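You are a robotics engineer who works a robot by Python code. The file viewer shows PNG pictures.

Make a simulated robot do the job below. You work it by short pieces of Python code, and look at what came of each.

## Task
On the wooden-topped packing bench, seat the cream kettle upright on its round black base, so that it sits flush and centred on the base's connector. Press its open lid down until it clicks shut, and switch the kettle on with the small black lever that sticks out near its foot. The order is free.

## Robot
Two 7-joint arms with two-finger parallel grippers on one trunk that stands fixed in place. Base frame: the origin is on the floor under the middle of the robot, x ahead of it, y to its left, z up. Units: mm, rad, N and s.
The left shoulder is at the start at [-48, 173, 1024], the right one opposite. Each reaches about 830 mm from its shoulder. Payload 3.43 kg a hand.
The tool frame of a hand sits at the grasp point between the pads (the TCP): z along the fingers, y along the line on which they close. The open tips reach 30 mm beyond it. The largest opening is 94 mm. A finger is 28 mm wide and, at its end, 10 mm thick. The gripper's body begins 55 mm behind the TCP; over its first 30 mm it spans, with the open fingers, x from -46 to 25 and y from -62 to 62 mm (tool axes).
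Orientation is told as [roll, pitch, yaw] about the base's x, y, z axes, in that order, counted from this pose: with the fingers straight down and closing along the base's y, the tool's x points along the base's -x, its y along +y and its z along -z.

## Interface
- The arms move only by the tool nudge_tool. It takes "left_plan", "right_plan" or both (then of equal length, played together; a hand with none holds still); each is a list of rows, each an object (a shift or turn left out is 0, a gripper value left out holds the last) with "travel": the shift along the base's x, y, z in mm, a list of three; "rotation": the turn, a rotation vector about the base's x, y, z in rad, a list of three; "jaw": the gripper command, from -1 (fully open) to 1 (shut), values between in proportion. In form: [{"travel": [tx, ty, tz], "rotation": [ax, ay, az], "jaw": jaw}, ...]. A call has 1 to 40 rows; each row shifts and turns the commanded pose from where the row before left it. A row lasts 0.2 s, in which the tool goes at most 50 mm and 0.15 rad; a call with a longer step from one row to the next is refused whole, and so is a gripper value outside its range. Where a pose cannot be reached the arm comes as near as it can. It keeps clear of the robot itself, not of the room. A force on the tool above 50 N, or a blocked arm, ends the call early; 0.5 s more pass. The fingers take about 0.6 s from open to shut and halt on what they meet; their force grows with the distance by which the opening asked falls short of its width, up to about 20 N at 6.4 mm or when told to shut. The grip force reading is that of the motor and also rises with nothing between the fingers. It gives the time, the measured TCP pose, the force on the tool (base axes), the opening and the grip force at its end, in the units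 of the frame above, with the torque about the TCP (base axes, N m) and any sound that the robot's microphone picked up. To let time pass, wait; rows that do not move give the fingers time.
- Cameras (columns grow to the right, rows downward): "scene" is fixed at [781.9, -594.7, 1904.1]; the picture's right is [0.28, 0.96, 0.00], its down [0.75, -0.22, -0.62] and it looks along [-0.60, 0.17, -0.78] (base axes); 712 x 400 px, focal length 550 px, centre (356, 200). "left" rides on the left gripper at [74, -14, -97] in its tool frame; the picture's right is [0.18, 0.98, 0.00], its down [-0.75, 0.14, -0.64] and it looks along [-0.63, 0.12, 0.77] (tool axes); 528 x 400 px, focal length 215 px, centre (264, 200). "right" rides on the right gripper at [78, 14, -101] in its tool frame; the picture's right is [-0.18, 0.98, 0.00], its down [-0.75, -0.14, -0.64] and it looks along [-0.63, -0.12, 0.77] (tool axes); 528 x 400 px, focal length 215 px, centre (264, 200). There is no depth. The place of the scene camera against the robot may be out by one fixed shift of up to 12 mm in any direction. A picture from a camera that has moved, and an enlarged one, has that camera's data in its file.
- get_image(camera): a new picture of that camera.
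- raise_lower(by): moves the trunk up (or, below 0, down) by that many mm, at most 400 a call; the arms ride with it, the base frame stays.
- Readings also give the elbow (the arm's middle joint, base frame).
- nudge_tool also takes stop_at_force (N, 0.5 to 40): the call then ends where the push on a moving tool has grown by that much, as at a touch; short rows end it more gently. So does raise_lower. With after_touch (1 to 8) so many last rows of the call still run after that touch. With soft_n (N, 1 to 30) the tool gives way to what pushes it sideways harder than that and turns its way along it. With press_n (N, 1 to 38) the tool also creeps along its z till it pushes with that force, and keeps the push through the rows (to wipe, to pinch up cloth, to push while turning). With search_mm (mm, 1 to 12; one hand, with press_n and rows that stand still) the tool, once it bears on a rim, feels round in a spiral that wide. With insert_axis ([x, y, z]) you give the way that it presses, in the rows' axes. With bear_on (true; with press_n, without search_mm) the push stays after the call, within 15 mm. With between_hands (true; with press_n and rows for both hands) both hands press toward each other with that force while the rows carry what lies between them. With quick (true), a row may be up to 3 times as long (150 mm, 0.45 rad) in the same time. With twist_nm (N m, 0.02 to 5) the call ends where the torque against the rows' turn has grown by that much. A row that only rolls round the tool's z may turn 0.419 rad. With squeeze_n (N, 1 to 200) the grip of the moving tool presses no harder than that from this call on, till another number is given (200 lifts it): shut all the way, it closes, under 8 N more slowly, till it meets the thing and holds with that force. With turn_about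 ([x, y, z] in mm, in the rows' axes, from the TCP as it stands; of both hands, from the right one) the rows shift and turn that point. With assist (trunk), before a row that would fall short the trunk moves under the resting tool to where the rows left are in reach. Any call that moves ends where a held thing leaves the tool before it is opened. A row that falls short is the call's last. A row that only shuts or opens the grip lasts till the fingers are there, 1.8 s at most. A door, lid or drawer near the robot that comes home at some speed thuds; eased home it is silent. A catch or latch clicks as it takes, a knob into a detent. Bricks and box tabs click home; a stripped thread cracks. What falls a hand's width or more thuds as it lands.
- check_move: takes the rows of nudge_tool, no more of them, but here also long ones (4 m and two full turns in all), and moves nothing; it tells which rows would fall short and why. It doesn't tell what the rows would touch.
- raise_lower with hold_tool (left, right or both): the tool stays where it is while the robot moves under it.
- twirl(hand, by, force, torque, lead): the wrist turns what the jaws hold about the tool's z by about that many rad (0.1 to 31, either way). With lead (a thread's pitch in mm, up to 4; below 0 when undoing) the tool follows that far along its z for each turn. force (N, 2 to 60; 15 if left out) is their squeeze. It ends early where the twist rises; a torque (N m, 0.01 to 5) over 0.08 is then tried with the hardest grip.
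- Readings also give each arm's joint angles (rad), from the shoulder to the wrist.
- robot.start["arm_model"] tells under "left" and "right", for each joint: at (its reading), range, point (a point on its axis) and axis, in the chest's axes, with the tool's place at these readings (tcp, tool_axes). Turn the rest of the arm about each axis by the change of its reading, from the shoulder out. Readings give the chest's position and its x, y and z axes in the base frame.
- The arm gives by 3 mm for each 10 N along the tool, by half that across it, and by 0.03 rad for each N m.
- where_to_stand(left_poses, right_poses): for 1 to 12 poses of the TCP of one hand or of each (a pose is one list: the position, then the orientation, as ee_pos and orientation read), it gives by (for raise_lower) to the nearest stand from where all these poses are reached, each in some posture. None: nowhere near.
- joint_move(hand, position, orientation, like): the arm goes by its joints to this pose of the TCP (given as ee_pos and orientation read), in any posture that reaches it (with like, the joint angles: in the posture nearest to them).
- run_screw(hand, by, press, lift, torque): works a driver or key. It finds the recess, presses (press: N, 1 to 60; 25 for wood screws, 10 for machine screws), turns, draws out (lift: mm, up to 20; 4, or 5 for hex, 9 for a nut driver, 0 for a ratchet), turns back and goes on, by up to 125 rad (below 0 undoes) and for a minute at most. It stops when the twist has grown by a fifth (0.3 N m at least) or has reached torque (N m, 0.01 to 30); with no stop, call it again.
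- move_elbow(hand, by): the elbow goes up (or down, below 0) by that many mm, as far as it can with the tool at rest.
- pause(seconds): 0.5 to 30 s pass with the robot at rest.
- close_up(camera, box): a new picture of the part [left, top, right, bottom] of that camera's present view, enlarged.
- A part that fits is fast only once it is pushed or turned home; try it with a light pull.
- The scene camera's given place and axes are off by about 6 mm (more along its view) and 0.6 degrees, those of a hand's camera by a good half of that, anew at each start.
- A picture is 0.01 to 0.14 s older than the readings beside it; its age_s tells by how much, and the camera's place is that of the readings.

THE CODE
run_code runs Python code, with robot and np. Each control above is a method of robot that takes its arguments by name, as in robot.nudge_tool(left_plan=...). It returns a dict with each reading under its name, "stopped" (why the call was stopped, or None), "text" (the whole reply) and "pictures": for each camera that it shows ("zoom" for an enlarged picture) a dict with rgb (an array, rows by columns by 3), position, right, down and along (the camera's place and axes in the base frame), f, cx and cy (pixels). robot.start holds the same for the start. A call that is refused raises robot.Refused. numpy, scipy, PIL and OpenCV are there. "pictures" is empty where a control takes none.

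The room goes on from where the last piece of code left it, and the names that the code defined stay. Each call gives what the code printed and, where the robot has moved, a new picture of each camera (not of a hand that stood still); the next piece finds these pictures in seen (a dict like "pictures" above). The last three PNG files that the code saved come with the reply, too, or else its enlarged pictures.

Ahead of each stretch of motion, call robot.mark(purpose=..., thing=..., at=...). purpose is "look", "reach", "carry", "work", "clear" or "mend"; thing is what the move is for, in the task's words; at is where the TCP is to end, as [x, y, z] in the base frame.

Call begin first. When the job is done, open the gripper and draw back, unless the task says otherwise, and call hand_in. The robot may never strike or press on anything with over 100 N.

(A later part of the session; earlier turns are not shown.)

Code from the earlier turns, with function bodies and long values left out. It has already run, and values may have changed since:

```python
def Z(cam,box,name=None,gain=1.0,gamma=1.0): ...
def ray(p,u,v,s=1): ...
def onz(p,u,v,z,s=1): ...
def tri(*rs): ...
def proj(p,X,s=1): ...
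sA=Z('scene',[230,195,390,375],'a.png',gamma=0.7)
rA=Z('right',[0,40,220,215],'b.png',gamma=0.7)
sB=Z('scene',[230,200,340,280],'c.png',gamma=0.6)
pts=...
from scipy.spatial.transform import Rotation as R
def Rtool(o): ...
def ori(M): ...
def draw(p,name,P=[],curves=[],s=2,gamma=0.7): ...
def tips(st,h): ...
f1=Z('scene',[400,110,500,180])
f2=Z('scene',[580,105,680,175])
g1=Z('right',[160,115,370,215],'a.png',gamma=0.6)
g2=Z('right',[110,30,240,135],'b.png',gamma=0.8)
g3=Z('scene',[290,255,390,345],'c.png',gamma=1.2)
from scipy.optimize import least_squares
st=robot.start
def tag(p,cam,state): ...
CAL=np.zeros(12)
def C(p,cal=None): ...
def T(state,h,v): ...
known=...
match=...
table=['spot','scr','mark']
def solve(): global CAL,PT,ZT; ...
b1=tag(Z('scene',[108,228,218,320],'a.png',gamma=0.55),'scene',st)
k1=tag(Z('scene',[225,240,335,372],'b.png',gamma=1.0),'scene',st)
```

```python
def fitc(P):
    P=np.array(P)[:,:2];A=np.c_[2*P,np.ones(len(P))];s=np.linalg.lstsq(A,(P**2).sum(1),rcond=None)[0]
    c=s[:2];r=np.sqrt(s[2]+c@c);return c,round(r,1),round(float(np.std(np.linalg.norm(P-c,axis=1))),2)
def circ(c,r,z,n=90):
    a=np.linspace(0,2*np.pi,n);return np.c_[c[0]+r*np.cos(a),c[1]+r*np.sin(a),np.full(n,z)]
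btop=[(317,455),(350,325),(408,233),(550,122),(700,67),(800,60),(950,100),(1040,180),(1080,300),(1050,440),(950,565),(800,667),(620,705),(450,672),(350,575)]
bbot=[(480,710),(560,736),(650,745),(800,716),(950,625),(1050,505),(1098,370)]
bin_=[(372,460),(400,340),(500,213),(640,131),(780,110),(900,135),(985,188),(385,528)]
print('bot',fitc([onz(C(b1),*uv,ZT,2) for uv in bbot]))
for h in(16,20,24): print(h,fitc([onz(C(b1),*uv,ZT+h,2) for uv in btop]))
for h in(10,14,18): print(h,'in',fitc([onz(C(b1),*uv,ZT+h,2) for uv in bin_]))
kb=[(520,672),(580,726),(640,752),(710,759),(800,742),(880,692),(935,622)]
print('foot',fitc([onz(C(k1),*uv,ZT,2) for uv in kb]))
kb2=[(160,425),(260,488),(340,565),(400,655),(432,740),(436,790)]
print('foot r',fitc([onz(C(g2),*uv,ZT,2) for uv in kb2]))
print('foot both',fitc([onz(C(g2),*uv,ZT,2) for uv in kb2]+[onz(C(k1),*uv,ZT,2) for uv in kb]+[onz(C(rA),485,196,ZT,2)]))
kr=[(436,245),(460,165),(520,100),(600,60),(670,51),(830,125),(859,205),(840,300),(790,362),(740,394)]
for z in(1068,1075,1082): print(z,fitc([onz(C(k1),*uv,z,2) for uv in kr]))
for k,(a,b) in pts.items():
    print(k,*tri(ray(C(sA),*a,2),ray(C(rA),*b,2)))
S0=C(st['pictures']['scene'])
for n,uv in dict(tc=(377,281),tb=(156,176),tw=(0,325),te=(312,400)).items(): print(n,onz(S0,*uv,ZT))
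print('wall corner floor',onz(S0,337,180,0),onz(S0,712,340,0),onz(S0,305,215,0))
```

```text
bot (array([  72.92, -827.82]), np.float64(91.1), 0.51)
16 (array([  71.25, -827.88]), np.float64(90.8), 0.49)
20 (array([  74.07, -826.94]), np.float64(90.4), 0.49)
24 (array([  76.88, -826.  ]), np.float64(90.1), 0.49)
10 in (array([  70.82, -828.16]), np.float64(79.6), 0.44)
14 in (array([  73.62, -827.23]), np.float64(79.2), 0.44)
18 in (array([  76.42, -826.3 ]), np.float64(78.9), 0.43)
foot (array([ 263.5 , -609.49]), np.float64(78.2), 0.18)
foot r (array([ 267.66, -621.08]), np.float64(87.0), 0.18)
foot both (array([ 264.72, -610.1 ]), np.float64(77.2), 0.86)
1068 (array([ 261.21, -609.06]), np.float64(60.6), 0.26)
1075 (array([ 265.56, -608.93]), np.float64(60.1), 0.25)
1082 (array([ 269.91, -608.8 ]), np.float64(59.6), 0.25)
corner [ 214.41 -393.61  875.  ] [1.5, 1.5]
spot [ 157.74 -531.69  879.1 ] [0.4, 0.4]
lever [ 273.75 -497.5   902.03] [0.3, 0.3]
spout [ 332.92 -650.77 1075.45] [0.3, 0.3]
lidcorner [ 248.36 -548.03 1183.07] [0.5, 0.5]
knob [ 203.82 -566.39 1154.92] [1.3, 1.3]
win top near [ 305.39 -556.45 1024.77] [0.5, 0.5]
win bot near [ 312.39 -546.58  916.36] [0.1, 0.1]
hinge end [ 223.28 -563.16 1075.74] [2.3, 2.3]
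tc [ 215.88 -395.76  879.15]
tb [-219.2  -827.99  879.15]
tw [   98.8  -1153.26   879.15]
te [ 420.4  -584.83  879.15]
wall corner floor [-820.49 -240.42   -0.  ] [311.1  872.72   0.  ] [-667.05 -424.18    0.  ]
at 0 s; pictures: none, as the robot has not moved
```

```python
KC=np.array([264.5,-609.3,0]);BC=np.array([73,-827.5,0])
# lid's straight edge gives the yaw
a=onz(C(sB),820,246,1183.1,2);b=onz(C(sB),365,125,1183.1,2);print(a,b,np.degrees(np.arctan2(*(a-b)[1::-1])),(a+b)/2-KC)
def onplane(p,uv,ang,s=2,off=0):
    e=np.array([np.cos(ang),np.sin(ang),0]);n=np.array([-e[1],e[0],0])
    o,d=ray(C(p),*uv,s);X=o+d*((KC+n*off-o)@n)/(d@n);return np.array([(X-KC)@e,X[2],np.linalg.norm(X-o)])
hc=[(312,402),(298,340),(288,270),(300,215),(335,180),(400,150),(480,122),(520,130),(537,175),(543,232)]
for ang in (-33,-35):
    print(ang);print(np.array([onplane(rA,uv,np.radians(ang)) for uv in hc]))
    print('hinge',onplane(rA,(257,421),np.radians(ang)),'knob',onplane(rA,(22,512),np.radians(ang)),'spout',onplane(rA,(340,748),np.radians(ang)))
h1=tag(Z('right',[30,50,150,145],'a.png',gamma=0.6),'right',st)
```

```text
[ 247.98 -548.7  1183.1 ] [ 203.11 -614.68 1183.1 ] 55.7822466992265 [ -38.96   27.61 1183.1 ]
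-33
[[ -57.93 1054.3   438.46]
 [ -79.37 1055.46  427.18]
 [-100.81 1054.45  418.3 ]
 [-114.7  1046.14  418.79]
 [-121.14 1029.71  428.92]
 [-123.99  998.14  452.87]
 [-125.24  952.34  490.1 ]
 [-118.27  926.03  514.46]
 [ -99.43  914.49  530.4 ]
 [ -75.71  910.82  541.98]]
hinge [ -61.39 1077.15  420.9 ] knob [ -70.03 1150.35  370.16] spout [  84.66 1071.63  515.2 ]
-35
[[ -60.09 1057.25  434.26]
 [ -82.04 1059.48  421.59]
 [-103.83 1059.55  411.38]
 [-117.87 1052.08  410.93]
 [-124.36 1036.3   420.43]
 [-127.22 1005.53  443.7 ]
 [-128.48  960.73  480.07]
 [-121.47  934.48  504.51]
 [-102.43  921.8   521.74]
 [ -78.3   916.46  535.22]]
hinge [ -63.64 1080.04  416.63] knob [ -72.49 1152.8   365.89] spout [  89.93 1067.46  522.58]
at 0 s; pictures: a.png
```

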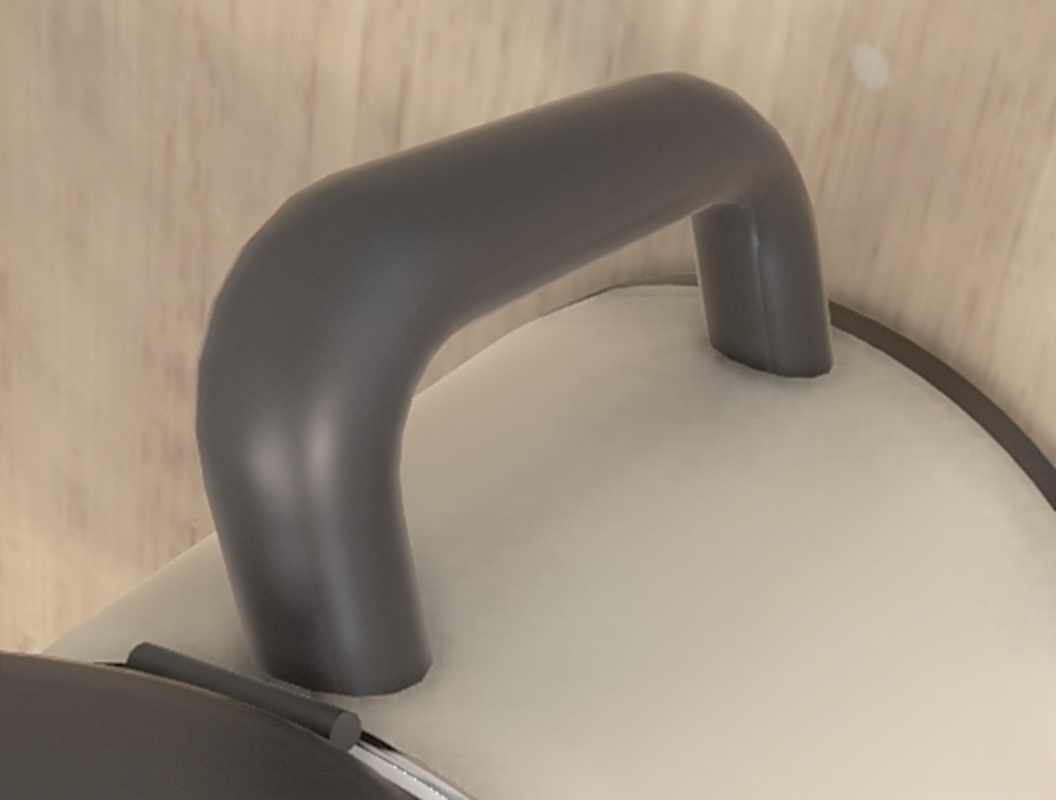

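```python
YAW=np.radians(-34.2)
def KP(r,z,lat=0,c=None,yaw=None):
    c=KC if c is None else c; yaw=YAW if yaw is None else yaw
    return np.array([c[0]+r*np.cos(yaw)-lat*np.sin(yaw),c[1]+r*np.sin(yaw)+lat*np.cos(yaw),z])
def MO(theta,yaw): return Rtool([0,-np.radians(90-theta),yaw])
def rows_through(poses,jaws=None):
    rows=[]
    for i in range(1,len(poses)):
        r={'travel':[float(v) for v in poses[i][0]-poses[i-1][0]],'rotation':[float(v) for v in R.from_matrix(poses[i][1]@poses[i-1][1].T).as_rotvec()]}
        if jaws is not None and jaws[i-1] is not None: r['jaw']=float(jaws[i-1])
        rows.append(r)
    return rows
def ease(n): t=np.linspace(0,1,n+1); return 0.25*t+0.75*(1-np.cos(np.pi*t))/2
def line(a,b,n,e=True):
    rv=R.from_matrix(b[1]@a[1].T).as_rotvec()
    return [(a[0]+(b[0]-a[0])*s,R.from_rotvec(rv*s).as_matrix()@a[1]) for s in (ease(n) if e else np.linspace(0,1,n+1))]
def cur(s): return (np.array(s['right_ee_pos']),Rtool(s['right_orientation']))
def jaw(w): return 1-2*w/94
def show(s):
    print({k:v for k,v in s.items() if (k.startswith('right') or k in('t','stopped','chest position') or 'sound' in k)})
    t=[l for l in s['text'].split('\n') if not l.startswith(('left_','right_','chest','trunk','t:'))];print(t)
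M53=MO(53,YAW)
Y2=np.radians(-45)
seq=[cur(st),(KP(-130,1198),M53),(KP(-70,1178),M53),(KP(-5,1118),M53),(KP(-20,1160),M53),(KP(-150,1110),M53),(KP(-95,1018),M53),(KP(-95,1070),M53),
 (KP(-95,1070,c=BC,yaw=Y2),MO(53,Y2)),(KP(-95,1030,c=BC,yaw=Y2),MO(53,Y2)),(KP(-160,1115,c=BC,yaw=Y2),MO(53,Y2)),
 (KP(-160,1030,c=BC,yaw=Y2-1.05),MO(58,Y2-1.05)),(KP(-125,935,c=BC,yaw=Y2-1.05),MO(58,Y2-1.05))]
print(robot.check_move(right_plan=rows_through(seq))['text'])
Y2=YAW
seq2=seq[:8]+[(KP(-95,1070,c=BC,yaw=Y2),MO(53,Y2)),(KP(-95,1030,c=BC,yaw=Y2),MO(53,Y2)),(KP(-160,1115,c=BC,yaw=Y2),MO(53,Y2)),
 (KP(-160,1030,c=BC,yaw=Y2-1.05),MO(58,Y2-1.05)),(KP(-125,935,c=BC,yaw=Y2-1.05),MO(58,Y2-1.05))]
print(robot.check_move(right_plan=rows_through(seq2))['text'])
_=Z('scene',[580,10,712,175],'a.png')
```

```text
every row is in reach
every row is in reach
at 0 s; pictures: scene, a.png
```

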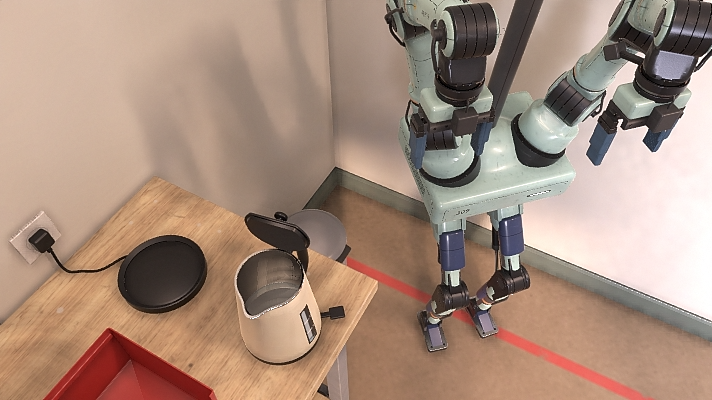

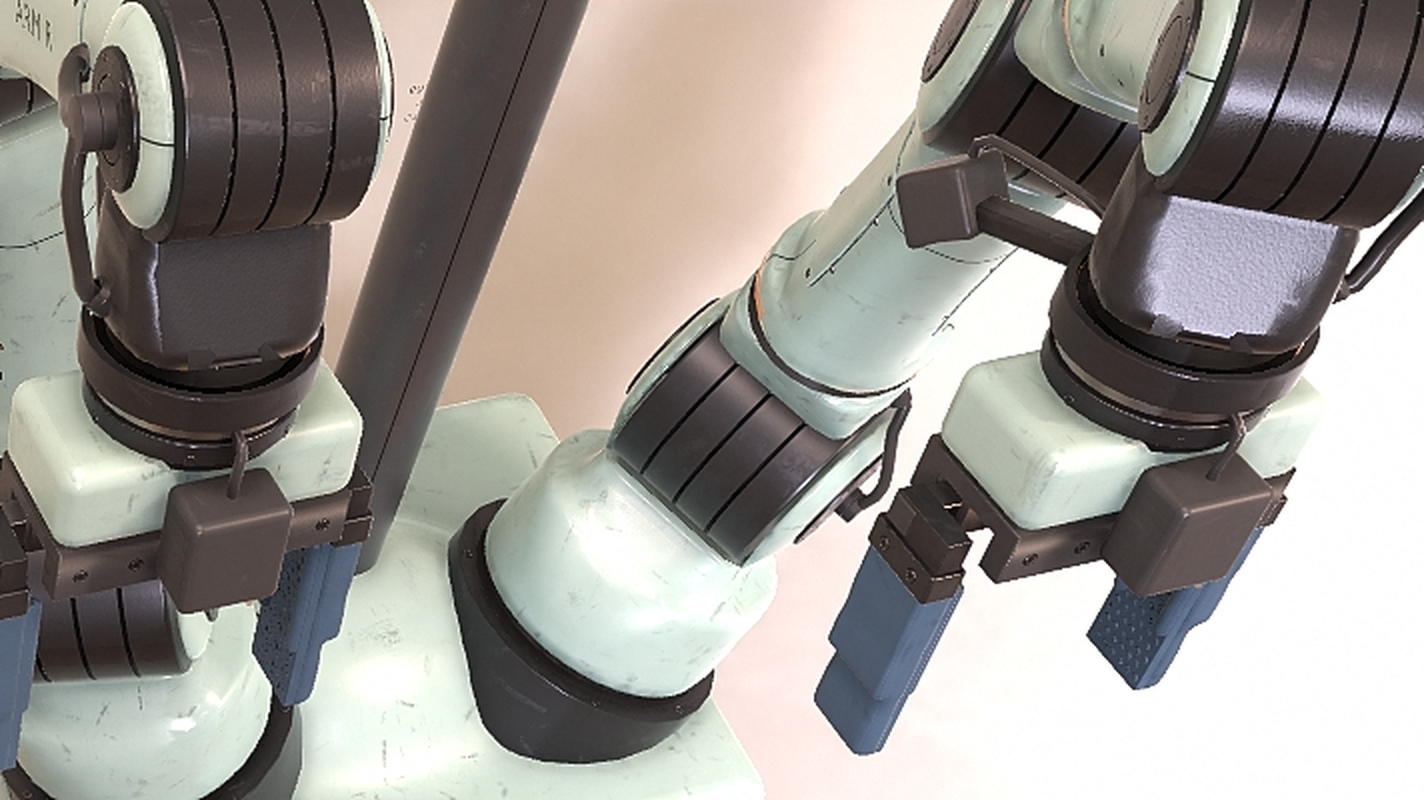

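```python
goal=(KP(-135,1185),M53)
robot.mark(purpose='reach',thing="kettle's open lid",at=goal[0].tolist())
ps=line(cur(st),goal,10)
s1=robot.nudge_tool(right_plan=rows_through(ps,[jaw(w) for w in np.linspace(85,50,10)]))
show(s1);CMD=goal
r1=tag(robot.get_image(camera='right')['pictures']['right'],'right',s1)
hcl=np.array([KP(r,z) for r,z in [(-60,1057),(-82,1058),(-103,1058),(-117,1050),(-123,1034),(-126,1003),(-127,957),(-120,931),(-101,919),(-77,914)]])
draw(C(r1),'a.png',[KP(-71.5,1152),KP(-62.5,1079),PT['spot'],PT['lever'],PT['lidcorner']],[circ(KC,77.5,ZT),circ(BC,90.7,ZT+18.5),hcl])
```

```text
{'stopped': None, 't': 2.5, 'right_ee_pos': [152.3, -534.1, 1186.5], 'right_orientation': [0.003, -0.647, -0.595], 'right_wrist_force': [1.2, 0.7, 0.2], 'right_torque': [0.01, 0.01, -0.01], 'right_grip_width': 49.8, 'right_grip_force': 0.0, 'right_joint angles': [0.436, -0.527, -0.368, 1.768, -0.134, 0.906, -0.333], 'right_elbow': [-136.4, -232.0, 1329.0], "right joints allow a turn about the tool's z of": [4.014, -3.316], 'chest position': [-78.0, -0.6, 1027.6]}
["right joints allow a turn about the tool's z of: [4.014, -3.316]"]
at 3 s; pictures: scene, right, a.png
```

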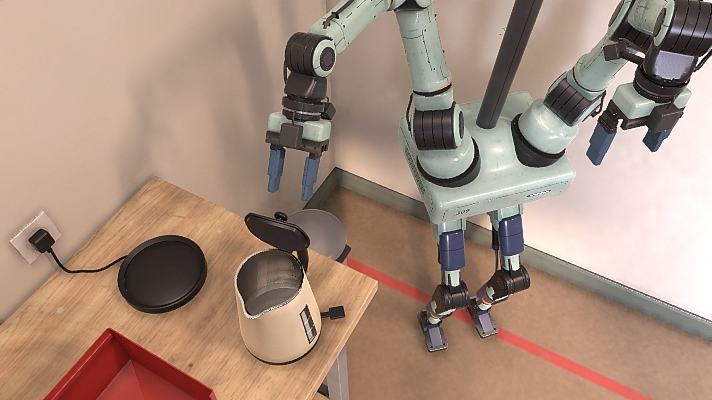

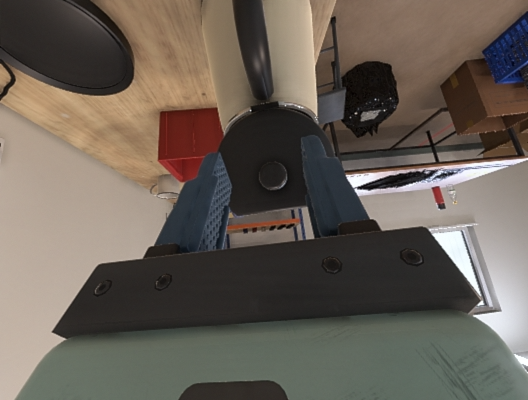

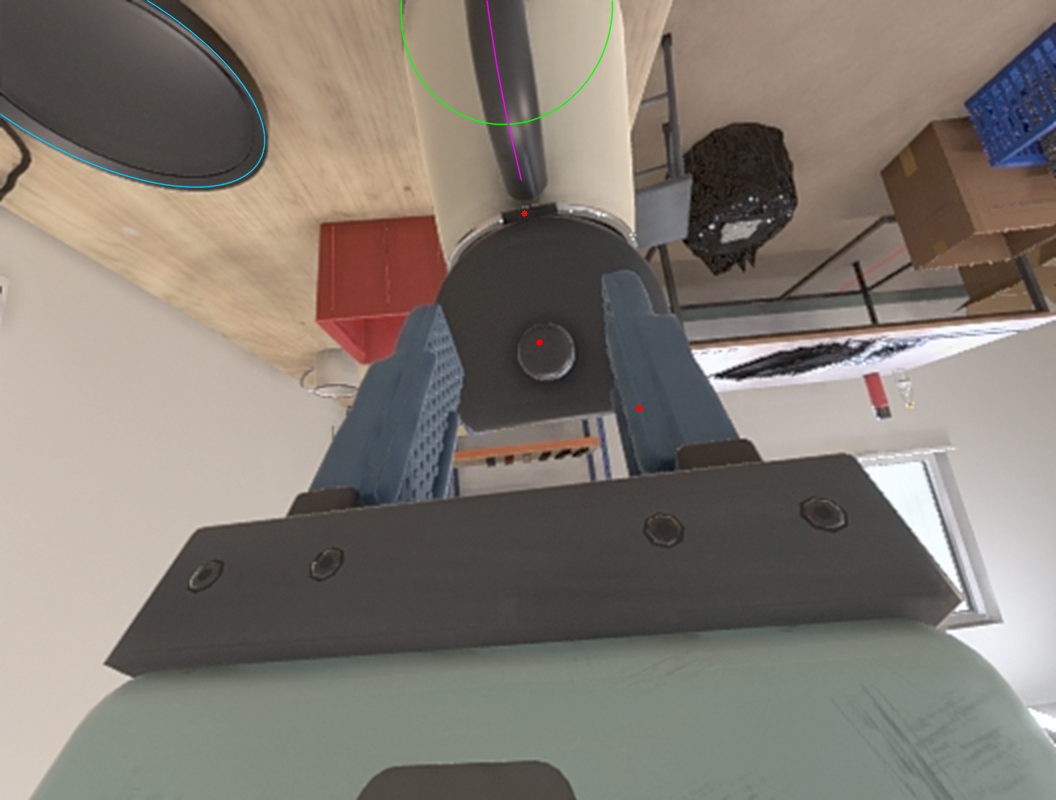

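```python
p1=tag(Z('right',[195,85,355,225],'a.png',gamma=0.55),'right',s1)
p2=tag(Z('scene',[240,160,330,230],'b.png',gamma=0.7),'scene',s1)
p3=tag(Z('right',[0,0,230,185],'c.png',gamma=0.8),'right',s1)
```

```text
at 3 s; pictures: a.png, b.png, c.png
```

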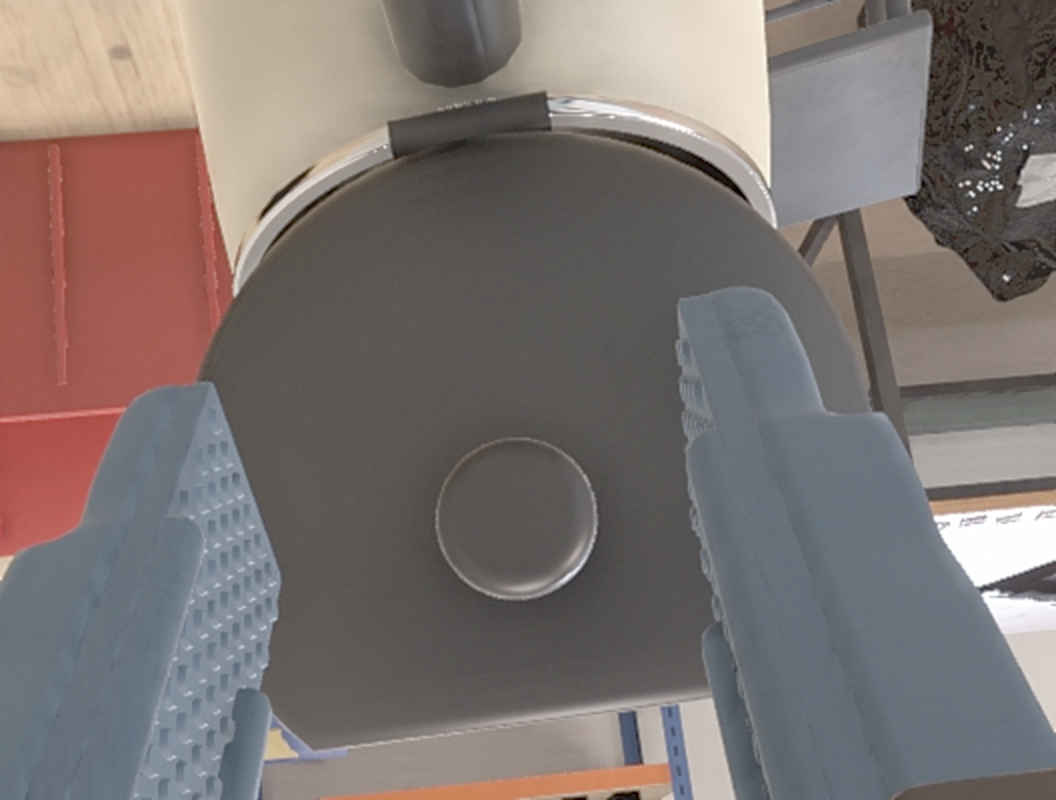

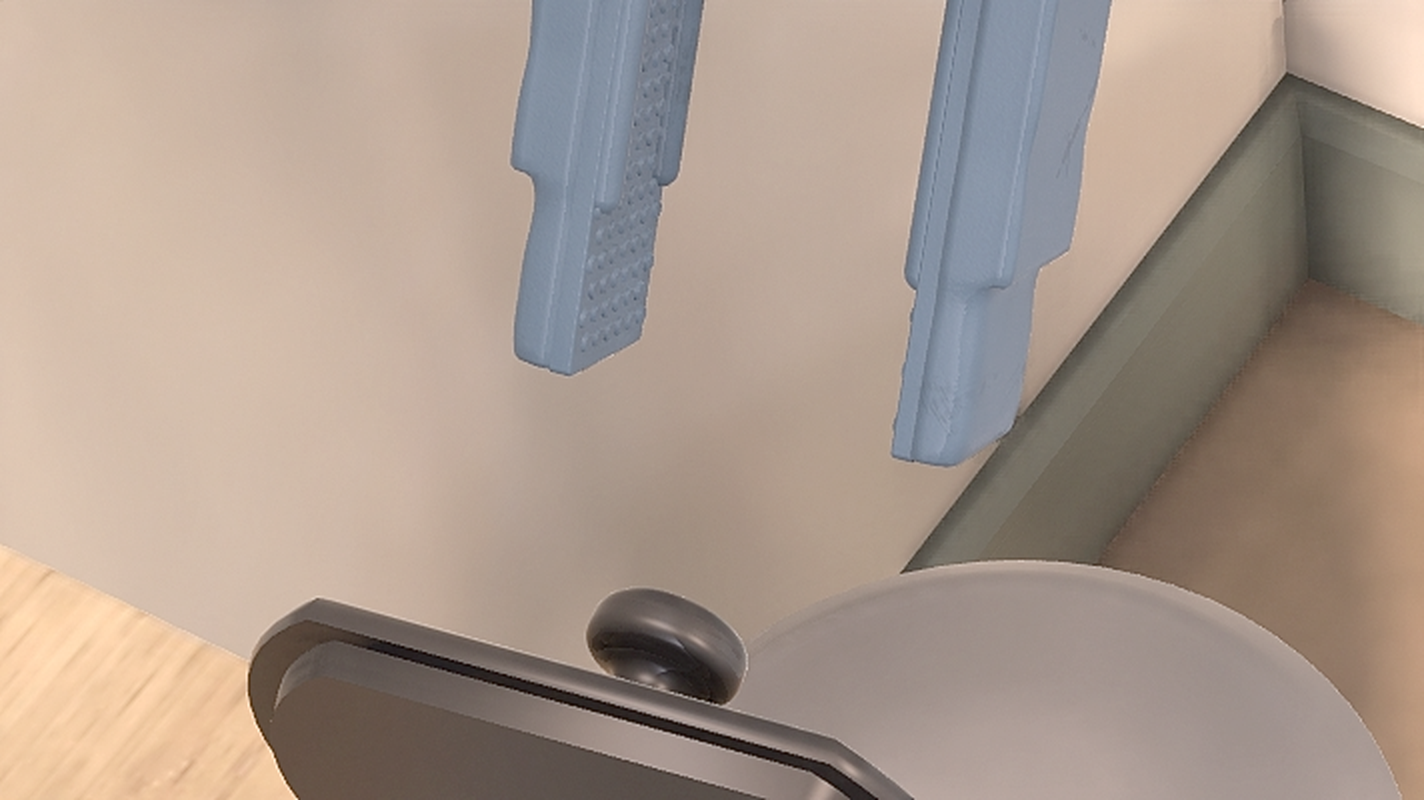

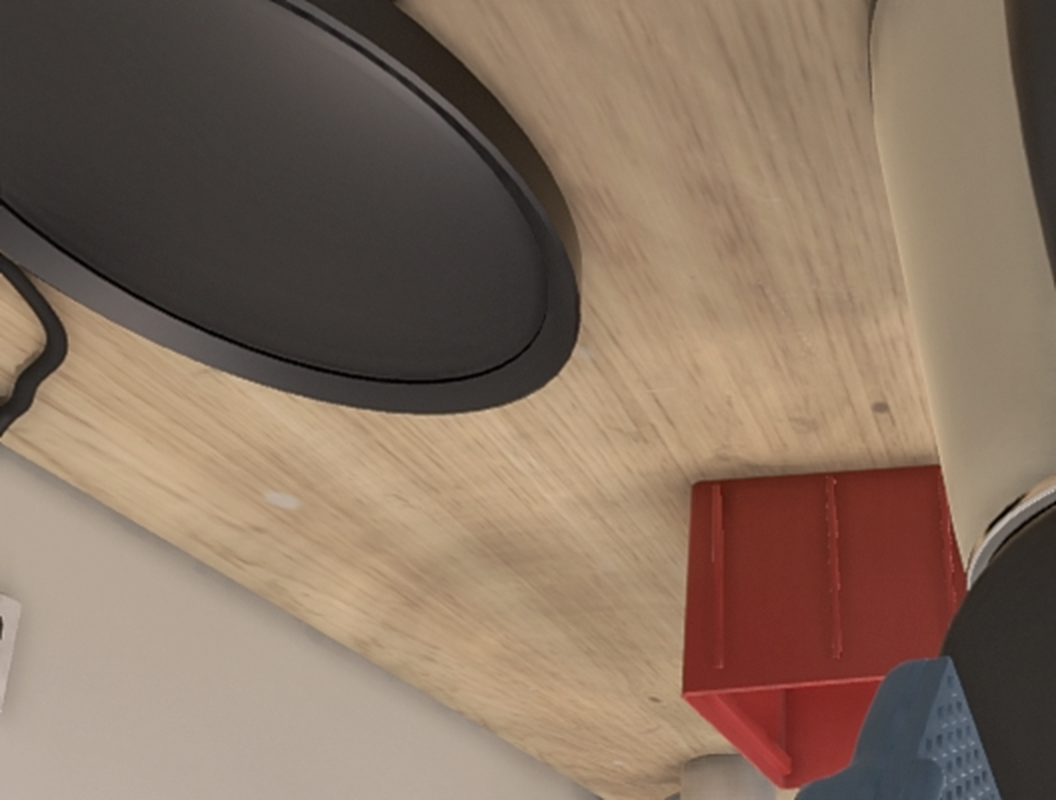

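```python
p4=tag(Z('scene',[0,250,267,400],'a.png',gamma=1.1),'scene',s1)
```

```text
at 3 s; pictures: a.png
```

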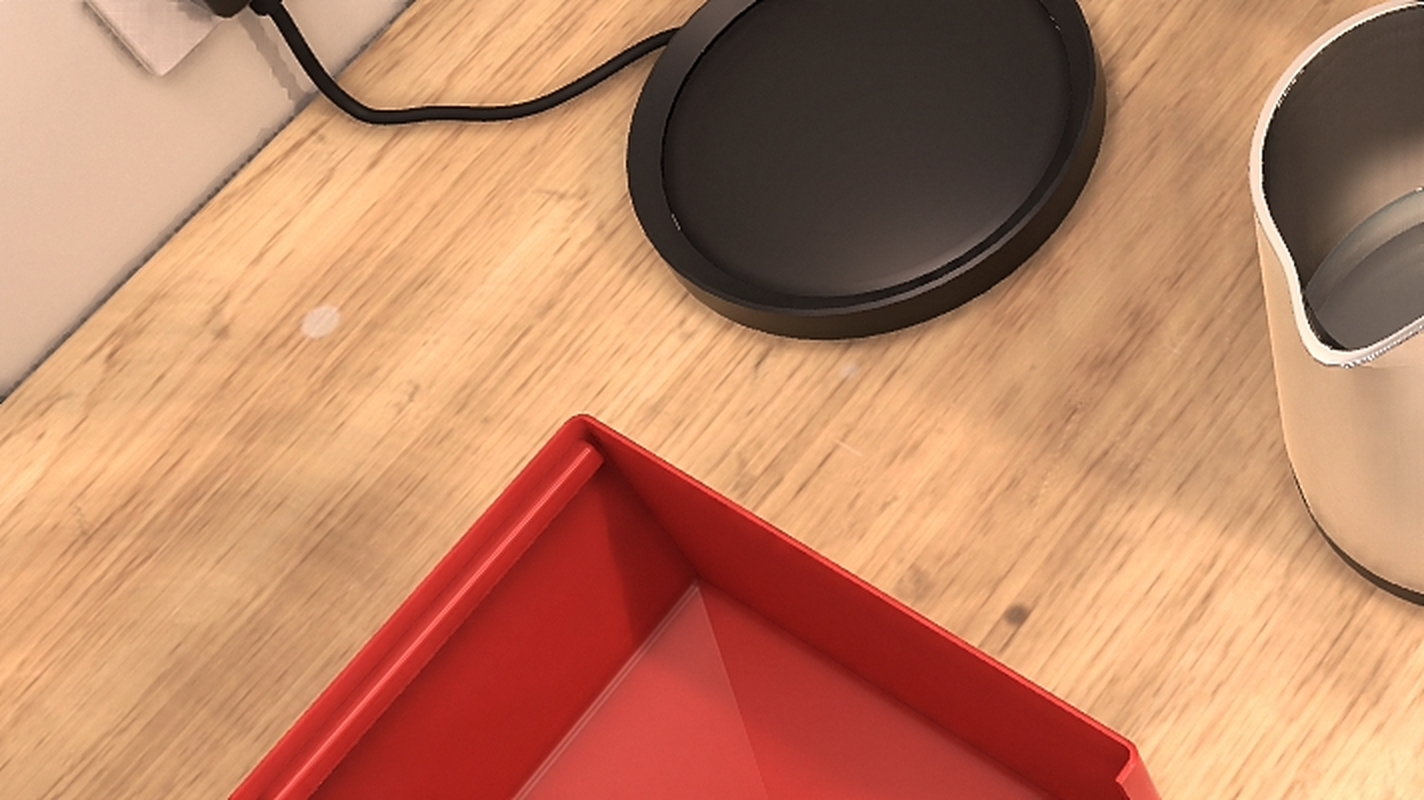

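```python
known+=[(p2,(571,375),s1,'right',-1,-1),(p2,(641,339),s1,'right',1,-1),(p2,(892,457),s1,'right',-1,1),
 (p1,(213,382),s1,'right',1,-1),(p1,(282,580),s1,'right',-1,-1),(p1,(679,299),s1,'right',1,1)]
match.update({'knot':[(p4,(1016,614)),(p3,(880,407))],'spot2':[(p4,(321,321)),(p3,(282,500))],'spot3':[(p4,(848,371)),(p3,(584,354))],
 'bin':[(p4,(580,415)),(p3,(684,694))],'lidc2':[(p2,(318,599)),(p1,(314,750))],'knob':[(p2,(667,646)),(p1,(517,518))],
 'hingeL':[(h1,(345,730)),(p1,(549,110))]})
table+=['knot','spot2','spot3']
solve()
def remeasure():
    print('bot',fitc([onz(C(b1),*uv,ZT,2) for uv in bbot]))
    for h in(18.5,): print(h,fitc([onz(C(b1),*uv,ZT+h,2) for uv in btop]))
    print('foot',fitc([onz(C(k1),*uv,ZT,2) for uv in kb]))
    print('foot both',fitc([onz(C(g2),*uv,ZT,2) for uv in kb2]+[onz(C(k1),*uv,ZT,2) for uv in kb]+[onz(C(rA),485,196,ZT,2)]))
    for z in(1072,1077): print(z,fitc([onz(C(k1),*uv,z,2) for uv in kr]))
remeasure()
```

```text
tip scene [ 0.12 -0.  ]
tip scene [-0.03  0.35]
tip scene [-0.04  0.05]
tip scene [-0.45 -0.27]
tip scene [0.36 0.43]
tip scene [-0.22  0.16]
tip right [0.65 0.14]
tip right [0.53 0.09]
tip right [0.18 0.08]
tip right [ 0.1  -0.17]
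tip scene [-0.49 -0.16]
tip scene [-0.17 -0.32]
tip scene [ 0.34 -0.27]
tip right [-0.52 -0.08]
tip right [-0.42 -0.14]
tip right [-0.37  0.07]
spot [ 157.33 -531.04  882.1 ] [ 0.01 -0.15 -0.02  0.12]
scr [ 150.42 -491.41  882.09] [ 0.35 -0.09 -0.36  0.15]
mark [ 240.07 -443.01  882.09] [-0.05 -0.33  0.02  0.27]
lever [ 272.99 -498.06  904.85] [-0.11 -0.05  0.1   0.02]
spout [ 332.23 -650.42 1076.09] [ 0.3   0.23 -0.28 -0.06]
lidcorner [ 247.71 -548.35 1183.5 ] [ 0.15  0.14 -0.14 -0.03]
wt [ 304.25 -556.3  1026.16] [-0.08 -0.05  0.08  0.02]
wb [ 311.4  -546.37  918.07] [-0.14 -0.07  0.14  0.03]
knot [ 290.83 -791.49  882.12] [ 0.27  0.26 -0.32  0.04]
spot2 [   98.11 -1036.58   882.12] [-0.04  0.18 -0.06 -0.19]
spot3 [ 176.5  -843.76  882.12] [-0.11  0.06  0.05 -0.19]
bin [ 241.17 -898.63 1006.21] [-0.09 -0.1   0.1  -0.08]
lidc2 [ 202.4  -614.1  1183.75] [-0.18 -0.14  0.19 -0.13]
knob [ 204.62 -566.64 1157.13] [ 0.33  0.14 -0.32  0.17]
hingeL [ 220.39 -560.34 1081.43] [ 0.19 -0.23 -0.08  0.28]
[ -6.82   0.83 -12.87] [-0.42  0.51  0.17] [-4.83 -0.48  4.11] [ 0.2  -0.03  0.07] [ 13.97  29.01 882.11   1.2 ] sd [1.61 0.21 0.93 1.07 1.63] 15.314557878885017
bot (array([  72.92, -826.79]), np.float64(90.8), 0.51)
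18.5 (array([  72.8 , -826.31]), np.float64(90.4), 0.49)
foot (array([ 263.35, -609.17]), np.float64(77.9), 0.19)
foot both (array([ 264.05, -609.68]), np.float64(77.3), 0.77)
1072 (array([ 262.52, -608.68]), np.float64(60.4), 0.29)
1077 (array([ 265.65, -608.59]), np.float64(60.0), 0.29)
at 3 s; pictures: none, as the robot has not moved
```

```python
KC=np.array([263.9,-608.9,0]);BC=np.array([72.9,-826.6,0]);YAW=np.radians(-34.5)
M1=cur(s1)[1]
def lidpose(al):
    a=np.radians(al);d=np.array([np.cos(a),np.sin(a)]);n=np.array([-np.sin(a),np.cos(a)])
    tx=np.array([-0.8,-0.6]);tz=np.array([0.6,-0.8])
    rho=92-14*min(al,81)/81
    tip=np.array([-63.4,1081.3])+rho*d+n*(3+14*abs(n@tx))
    q=tip-29.5*tz
    return (KP(q[0],q[1]),M1)
ps=[cur(s1)]
first=lidpose(81)
ps+=[(ps[0][0]+(first[0]-ps[0][0])*f,M1) for f in (0.2,0.5,0.78,1)]
ps+=[lidpose(a) for a in (74,66,58,50,42,34,26,19,14,11)]
print(np.array([p[0] for p in ps]))
robot.mark(purpose='work',thing="kettle's open lid",at=lidpose(0)[0].tolist())
s2=robot.nudge_tool(right_plan=rows_through(ps));show(s2)
q=tag(Z('scene',[215,200,375,375],'a.png',gamma=0.7),'scene',s2)
draw(C(q),'a.png',[],[circ(KC,77.5,ZT)])
```

```text
[[ 152.3  -534.1  1186.5 ]
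 [ 161.19 -539.83 1185.99]
 [ 174.52 -548.42 1185.22]
 [ 186.97 -556.44 1184.5 ]
 [ 196.74 -562.74 1183.93]
 [ 205.99 -569.1  1184.2 ]
 [ 216.69 -576.45 1182.52]
 [ 227.24 -583.7  1178.68]
 [ 237.32 -590.63 1172.73]
 [ 246.62 -597.02 1164.76]
 [ 254.2  -602.23 1156.13]
 [ 259.84 -606.11 1148.33]
 [ 264.24 -609.13 1140.68]
 [ 267.01 -611.04 1134.76]
 [ 268.52 -612.07 1131.03]]
{'stopped': None, 't': 6.0, 'right_ee_pos': [267.4, -610.7, 1131.2], 'right_orientation': [0.001, -0.645, -0.597], 'right_wrist_force': [0.6, 0.9, 0.7], 'right_torque': [-0.01, -0.01, -0.01], 'right_grip_width': 49.8, 'right_grip_force': 0.0, 'right_joint angles': [0.337, -0.075, -0.555, 1.484, 0.119, 0.77, -0.459], 'right_elbow': [-10.7, -301.6, 1316.8], "right joints allow a turn about the tool's z of": [3.491, -2.618], 'chest position': [-77.9, -0.6, 1027.6]}
["right joints allow a turn about the tool's z of: [3.491, -2.618]", 'heard: click']
at 6 s; pictures: scene, right, a.png
```

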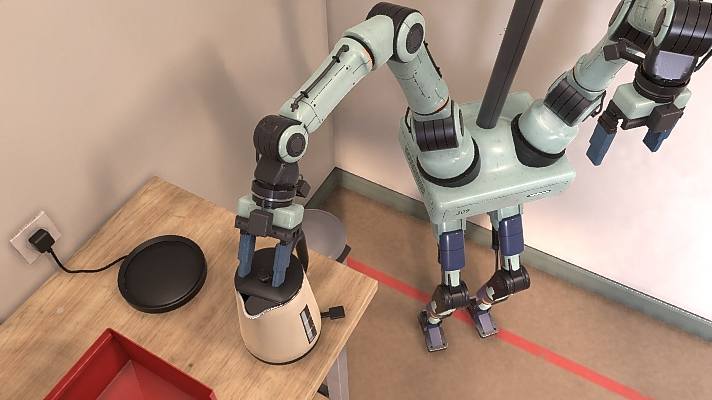

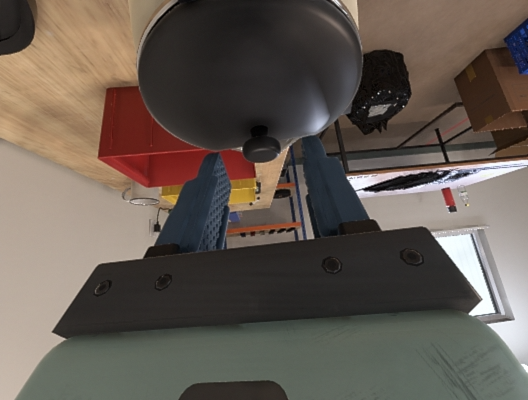

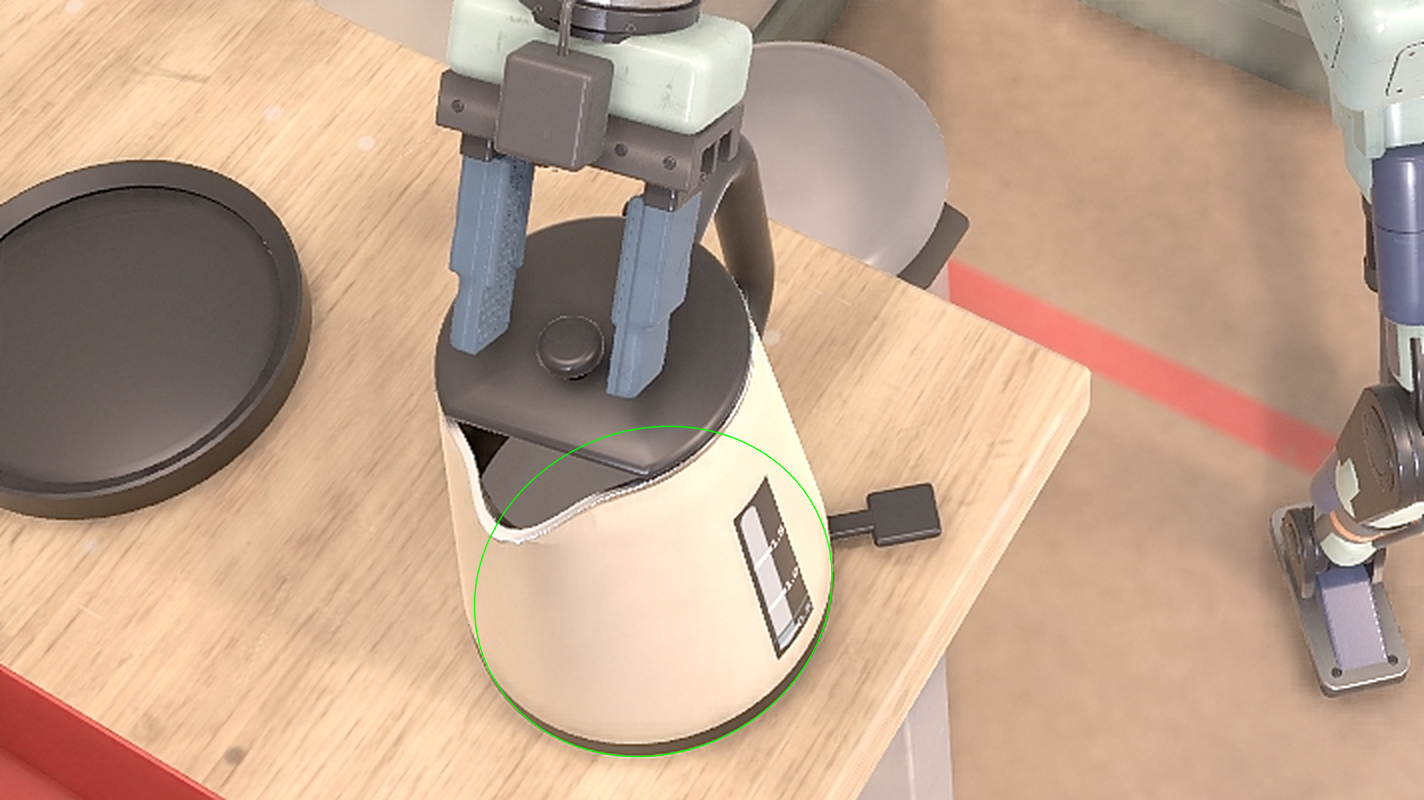

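```python
l1=tag(Z('scene',[228,245,318,325],'a.png',gamma=0.6),'scene',s2)
l2=tag(Z('right',[130,0,370,180],'b.png',gamma=0.6),'right',s2)
```

```text
at 6 s; pictures: a.png, b.png
```

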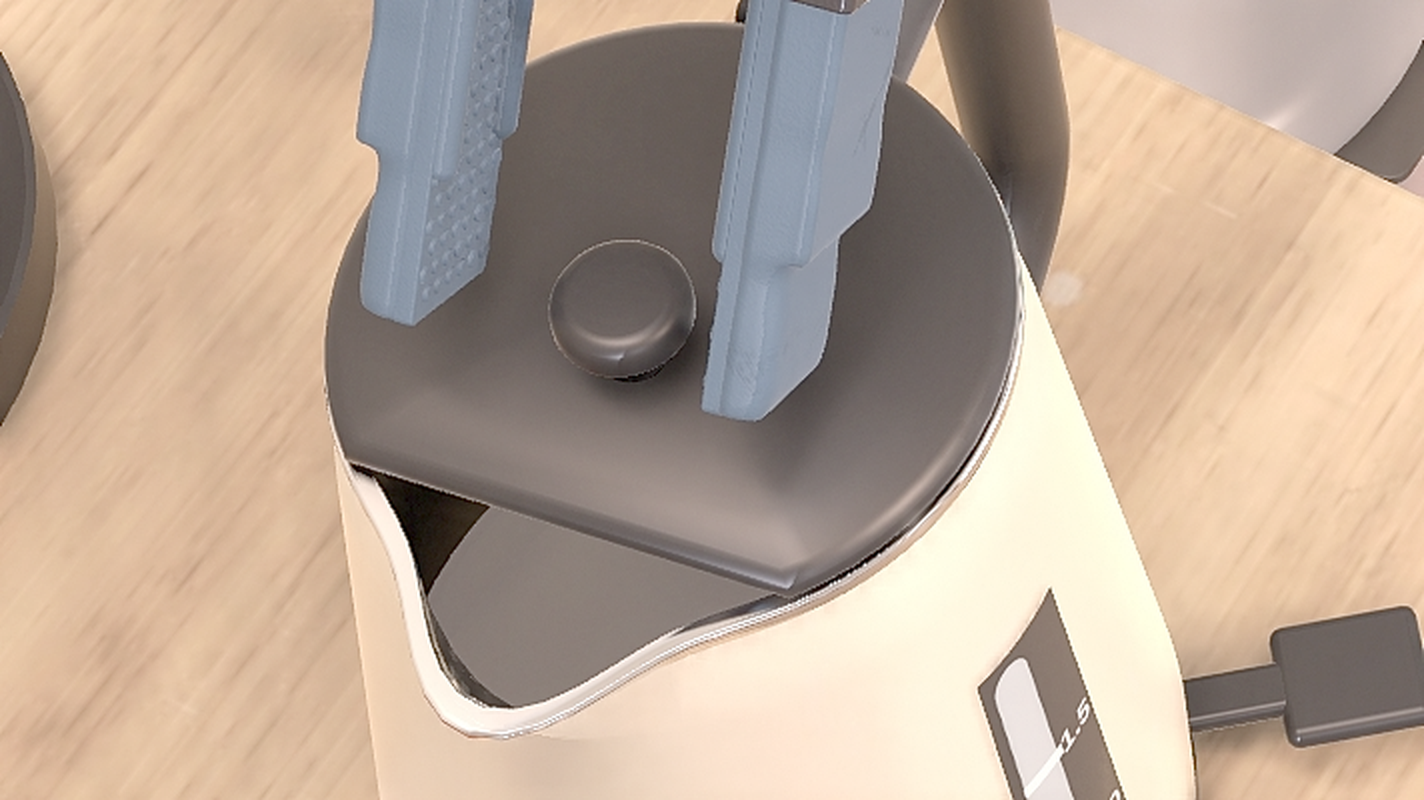

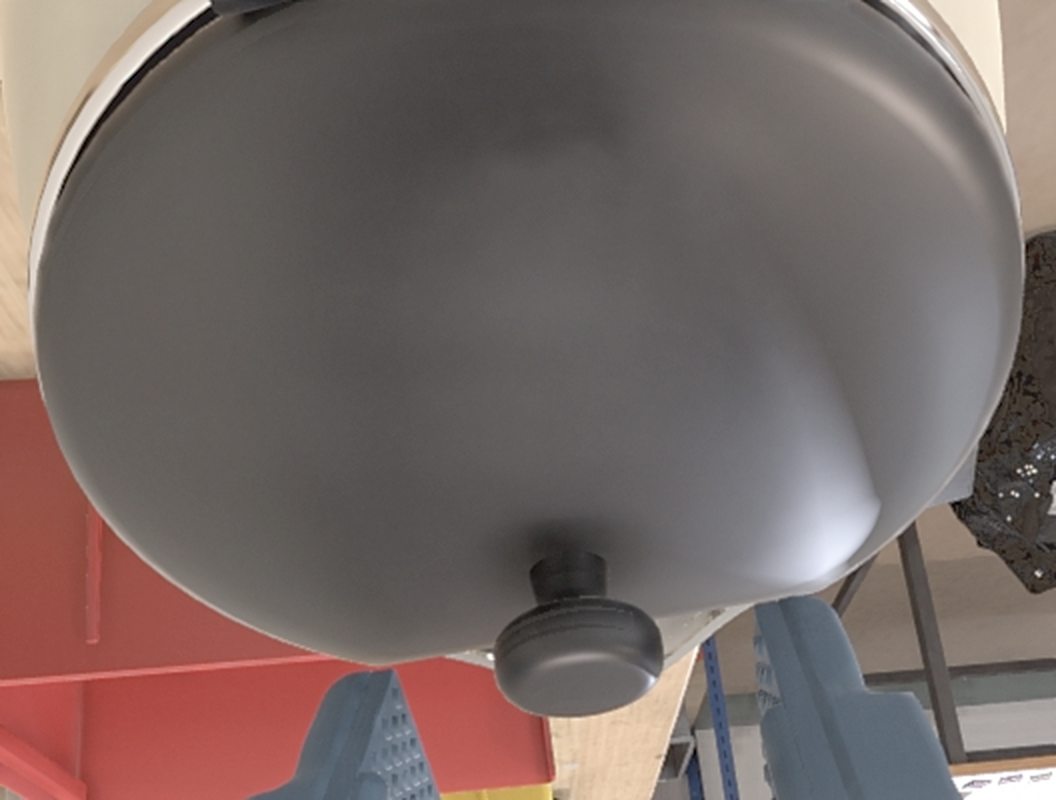

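```python
def toK(X,c=None,yaw=None):
    c=KC if c is None else c; yaw=YAW if yaw is None else yaw
    d=np.array(X)-np.array([c[0],c[1],0]);return np.array([d[0]*np.cos(yaw)+d[1]*np.sin(yaw),-d[0]*np.sin(yaw)+d[1]*np.cos(yaw),d[2]])
for n,a,b in [('knob',(622,308),(579,657)),('c2',(348,459),(375,666))]:
    X,e=tri(ray(C(l1),*a,2),ray(C(l2),*b,2));print(n,toK(X),e)
print(toK(PT['knob']),toK(PT['lidc2']),toK(PT['hingeL']))
lo=[(325,350),(345,250),(600,38),(700,22),(950,125),(1005,220),(1017,320),(975,455),(890,542),(800,594),(345,457)]
for z in (1078,1081,1084): 
    c=fitc([onz(C(l1),*uv,z,2) for uv in lo]);print(z,c,toK([*c[0],z]))
print('tips',toK(T(s2,'right',[14,0,29.5])))
for uv,v in [((414,325),[-14,-26.1,29]),((485,269),[14,-26.1,29]),((702,409),[-14,26.1,29])]: print(proj(C(l1),T(s2,'right',v),2),uv)
```

```text
knob [  12.99    0.59 1101.21] [0.6, 0.6]
c2 [  43.45  -39.68 1080.51] [0.1, 0.1]
[ -72.79    1.25 1157.13] [ -47.74  -39.12 1183.75] [ -63.36   15.38 1081.43]
1078 (array([ 263.54, -608.82]), np.float64(59.4), 0.46) [  -0.34   -0.14 1078.  ]
1081 (array([ 265.43, -608.77]), np.float64(59.2), 0.45) [   1.19    0.98 1081.  ]
1084 (array([ 267.32, -608.71]), np.float64(59.0), 0.45) [   2.71    2.09 1084.  ]
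tips [  10.45    0.56 1099.21]
[[416.73 317.55]] (414, 325)
[[491.26 259.43]] (485, 269)
[[711.38 402.89]] (702, 409)
at 6 s; pictures: none, as the robot has not moved
```

```python
robot.mark(purpose='work',thing="kettle's lid",at=(np.array(s2['right_ee_pos'])+[0,0,-16]).tolist())
rows=[{'travel':[0,0,-5]},{'travel':[0,0,-4]}]+[{'travel':[0,0,-1.5]}]*9
s3=robot.nudge_tool(right_plan=rows,stop_at_force=5);show(s3)
print('tips',toK(T(s3,'right',[14,0,29.5])))
l3=tag(Z('scene',[228,245,318,325],'a.png',gamma=0.6),'scene',s3)
```

```text
{'stopped': "stopped in row 8 (right hand): the force on the tool changed by as much as was asked; the commanded pose now lies on the row's line, as far along as the tool got", 't': 8.1, 'right_ee_pos': [268.4, -611.8, 1117.4], 'right_orientation': [0.0, -0.646, -0.596], 'right_wrist_force': [-0.4, 0.2, 0.9], 'right_torque': [0.01, 0.01, 0.02], 'right_grip_width': 49.9, 'right_grip_force': 0.1, 'right_joint angles': [0.339, -0.068, -0.56, 1.517, 0.134, 0.73, -0.476], 'right_elbow': [-9.4, -301.7, 1317.7], "right joints allow a turn about the tool's z of": [3.491, -3.316], 'chest position': [-78.2, -0.5, 1027.5]}
["right joints allow a turn about the tool's z of: [3.491, -3.316]", "stopped in row 8 (right hand): the force on the tool changed by as much as was asked; the commanded pose now lies on the row's line, as far along as the tool got"]
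tips [  11.93    0.2  1085.42]
at 8 s; pictures: scene, right, a.png
```

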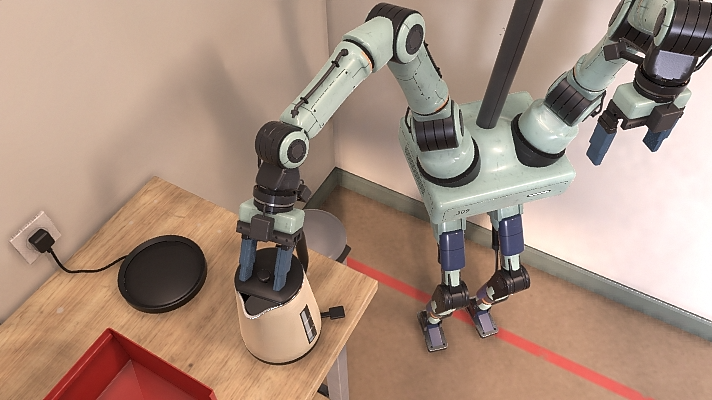

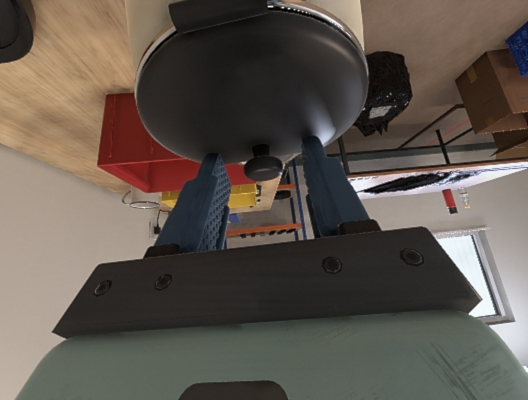

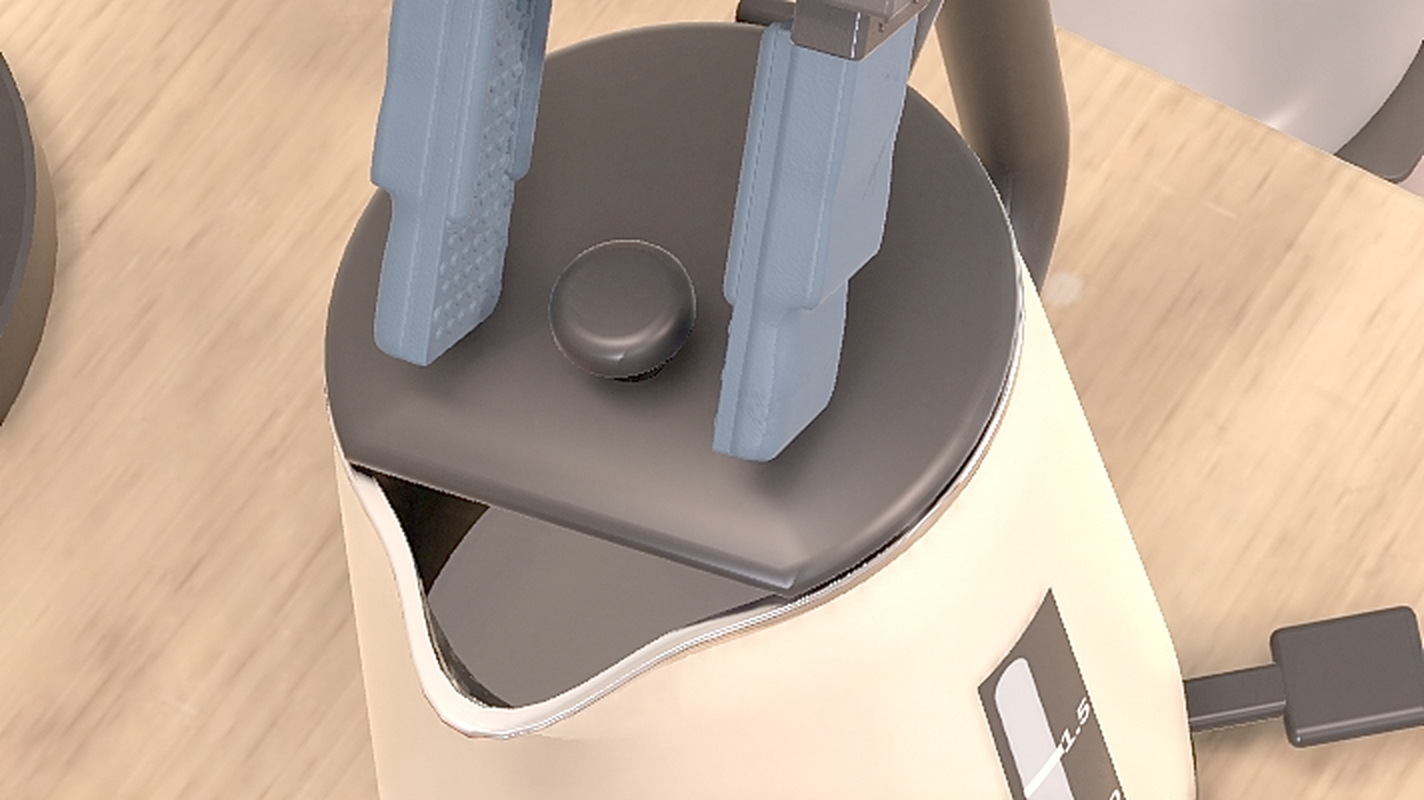

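```python
from scipy.interpolate import CubicSpline
from scipy.spatial.transform import Slerp
def spline(way,n):
    P=np.array([w[0] for w in way]);d=np.r_[0,np.cumsum(np.linalg.norm(np.diff(P,axis=0),axis=1))];d/=d[-1]
    from scipy.interpolate import PchipInterpolator
    cs=PchipInterpolator(d,P);sl=Slerp(d,R.from_matrix([w[1] for w in way]))
    return [(cs(s),sl(min(s,1)).as_matrix()) for s in ease(n)]
M53=MO(53,YAW)
way=[cur(s3),(KP(-20,1135),M53),(KP(-95,1132),M53),(KP(-135,1112),M53),(KP(-143,1090),M53)]
robot.mark(purpose='reach',thing="kettle's handle",at=KP(-95,1025).tolist())
s4=robot.nudge_tool(right_plan=rows_through(spline(way,9)));show(s4)
print(toK(s4['right_ee_pos']))
h2=tag(Z('scene',[235,200,345,325],'a.png',gamma=0.6),'scene',s4)
h3=tag(Z('right',[130,0,400,260],'b.png',gamma=0.6),'right',s4)
```

```text
{'stopped': None, 't': 10.4, 'right_ee_pos': [147.9, -525.9, 1089.5], 'right_orientation': [0.001, -0.648, -0.602], 'right_wrist_force': [0.0, 0.4, -0.3], 'right_torque': [0.0, 0.04, -0.01], 'right_grip_width': 49.8, 'right_grip_force': 0.1, 'right_joint angles': [0.438, -0.529, -0.459, 2.077, -0.122, 0.585, -0.391], 'right_elbow': [-142.5, -235.4, 1328.9], "right joints allow a turn about the tool's z of": [4.363, -3.491], 'chest position': [-78.0, -0.6, 1027.6]}
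["right joints allow a turn about the tool's z of: [4.363, -3.491]"]
[-142.61    2.7  1089.5 ]
at 10 s; pictures: scene, right, a.png, b.png
```

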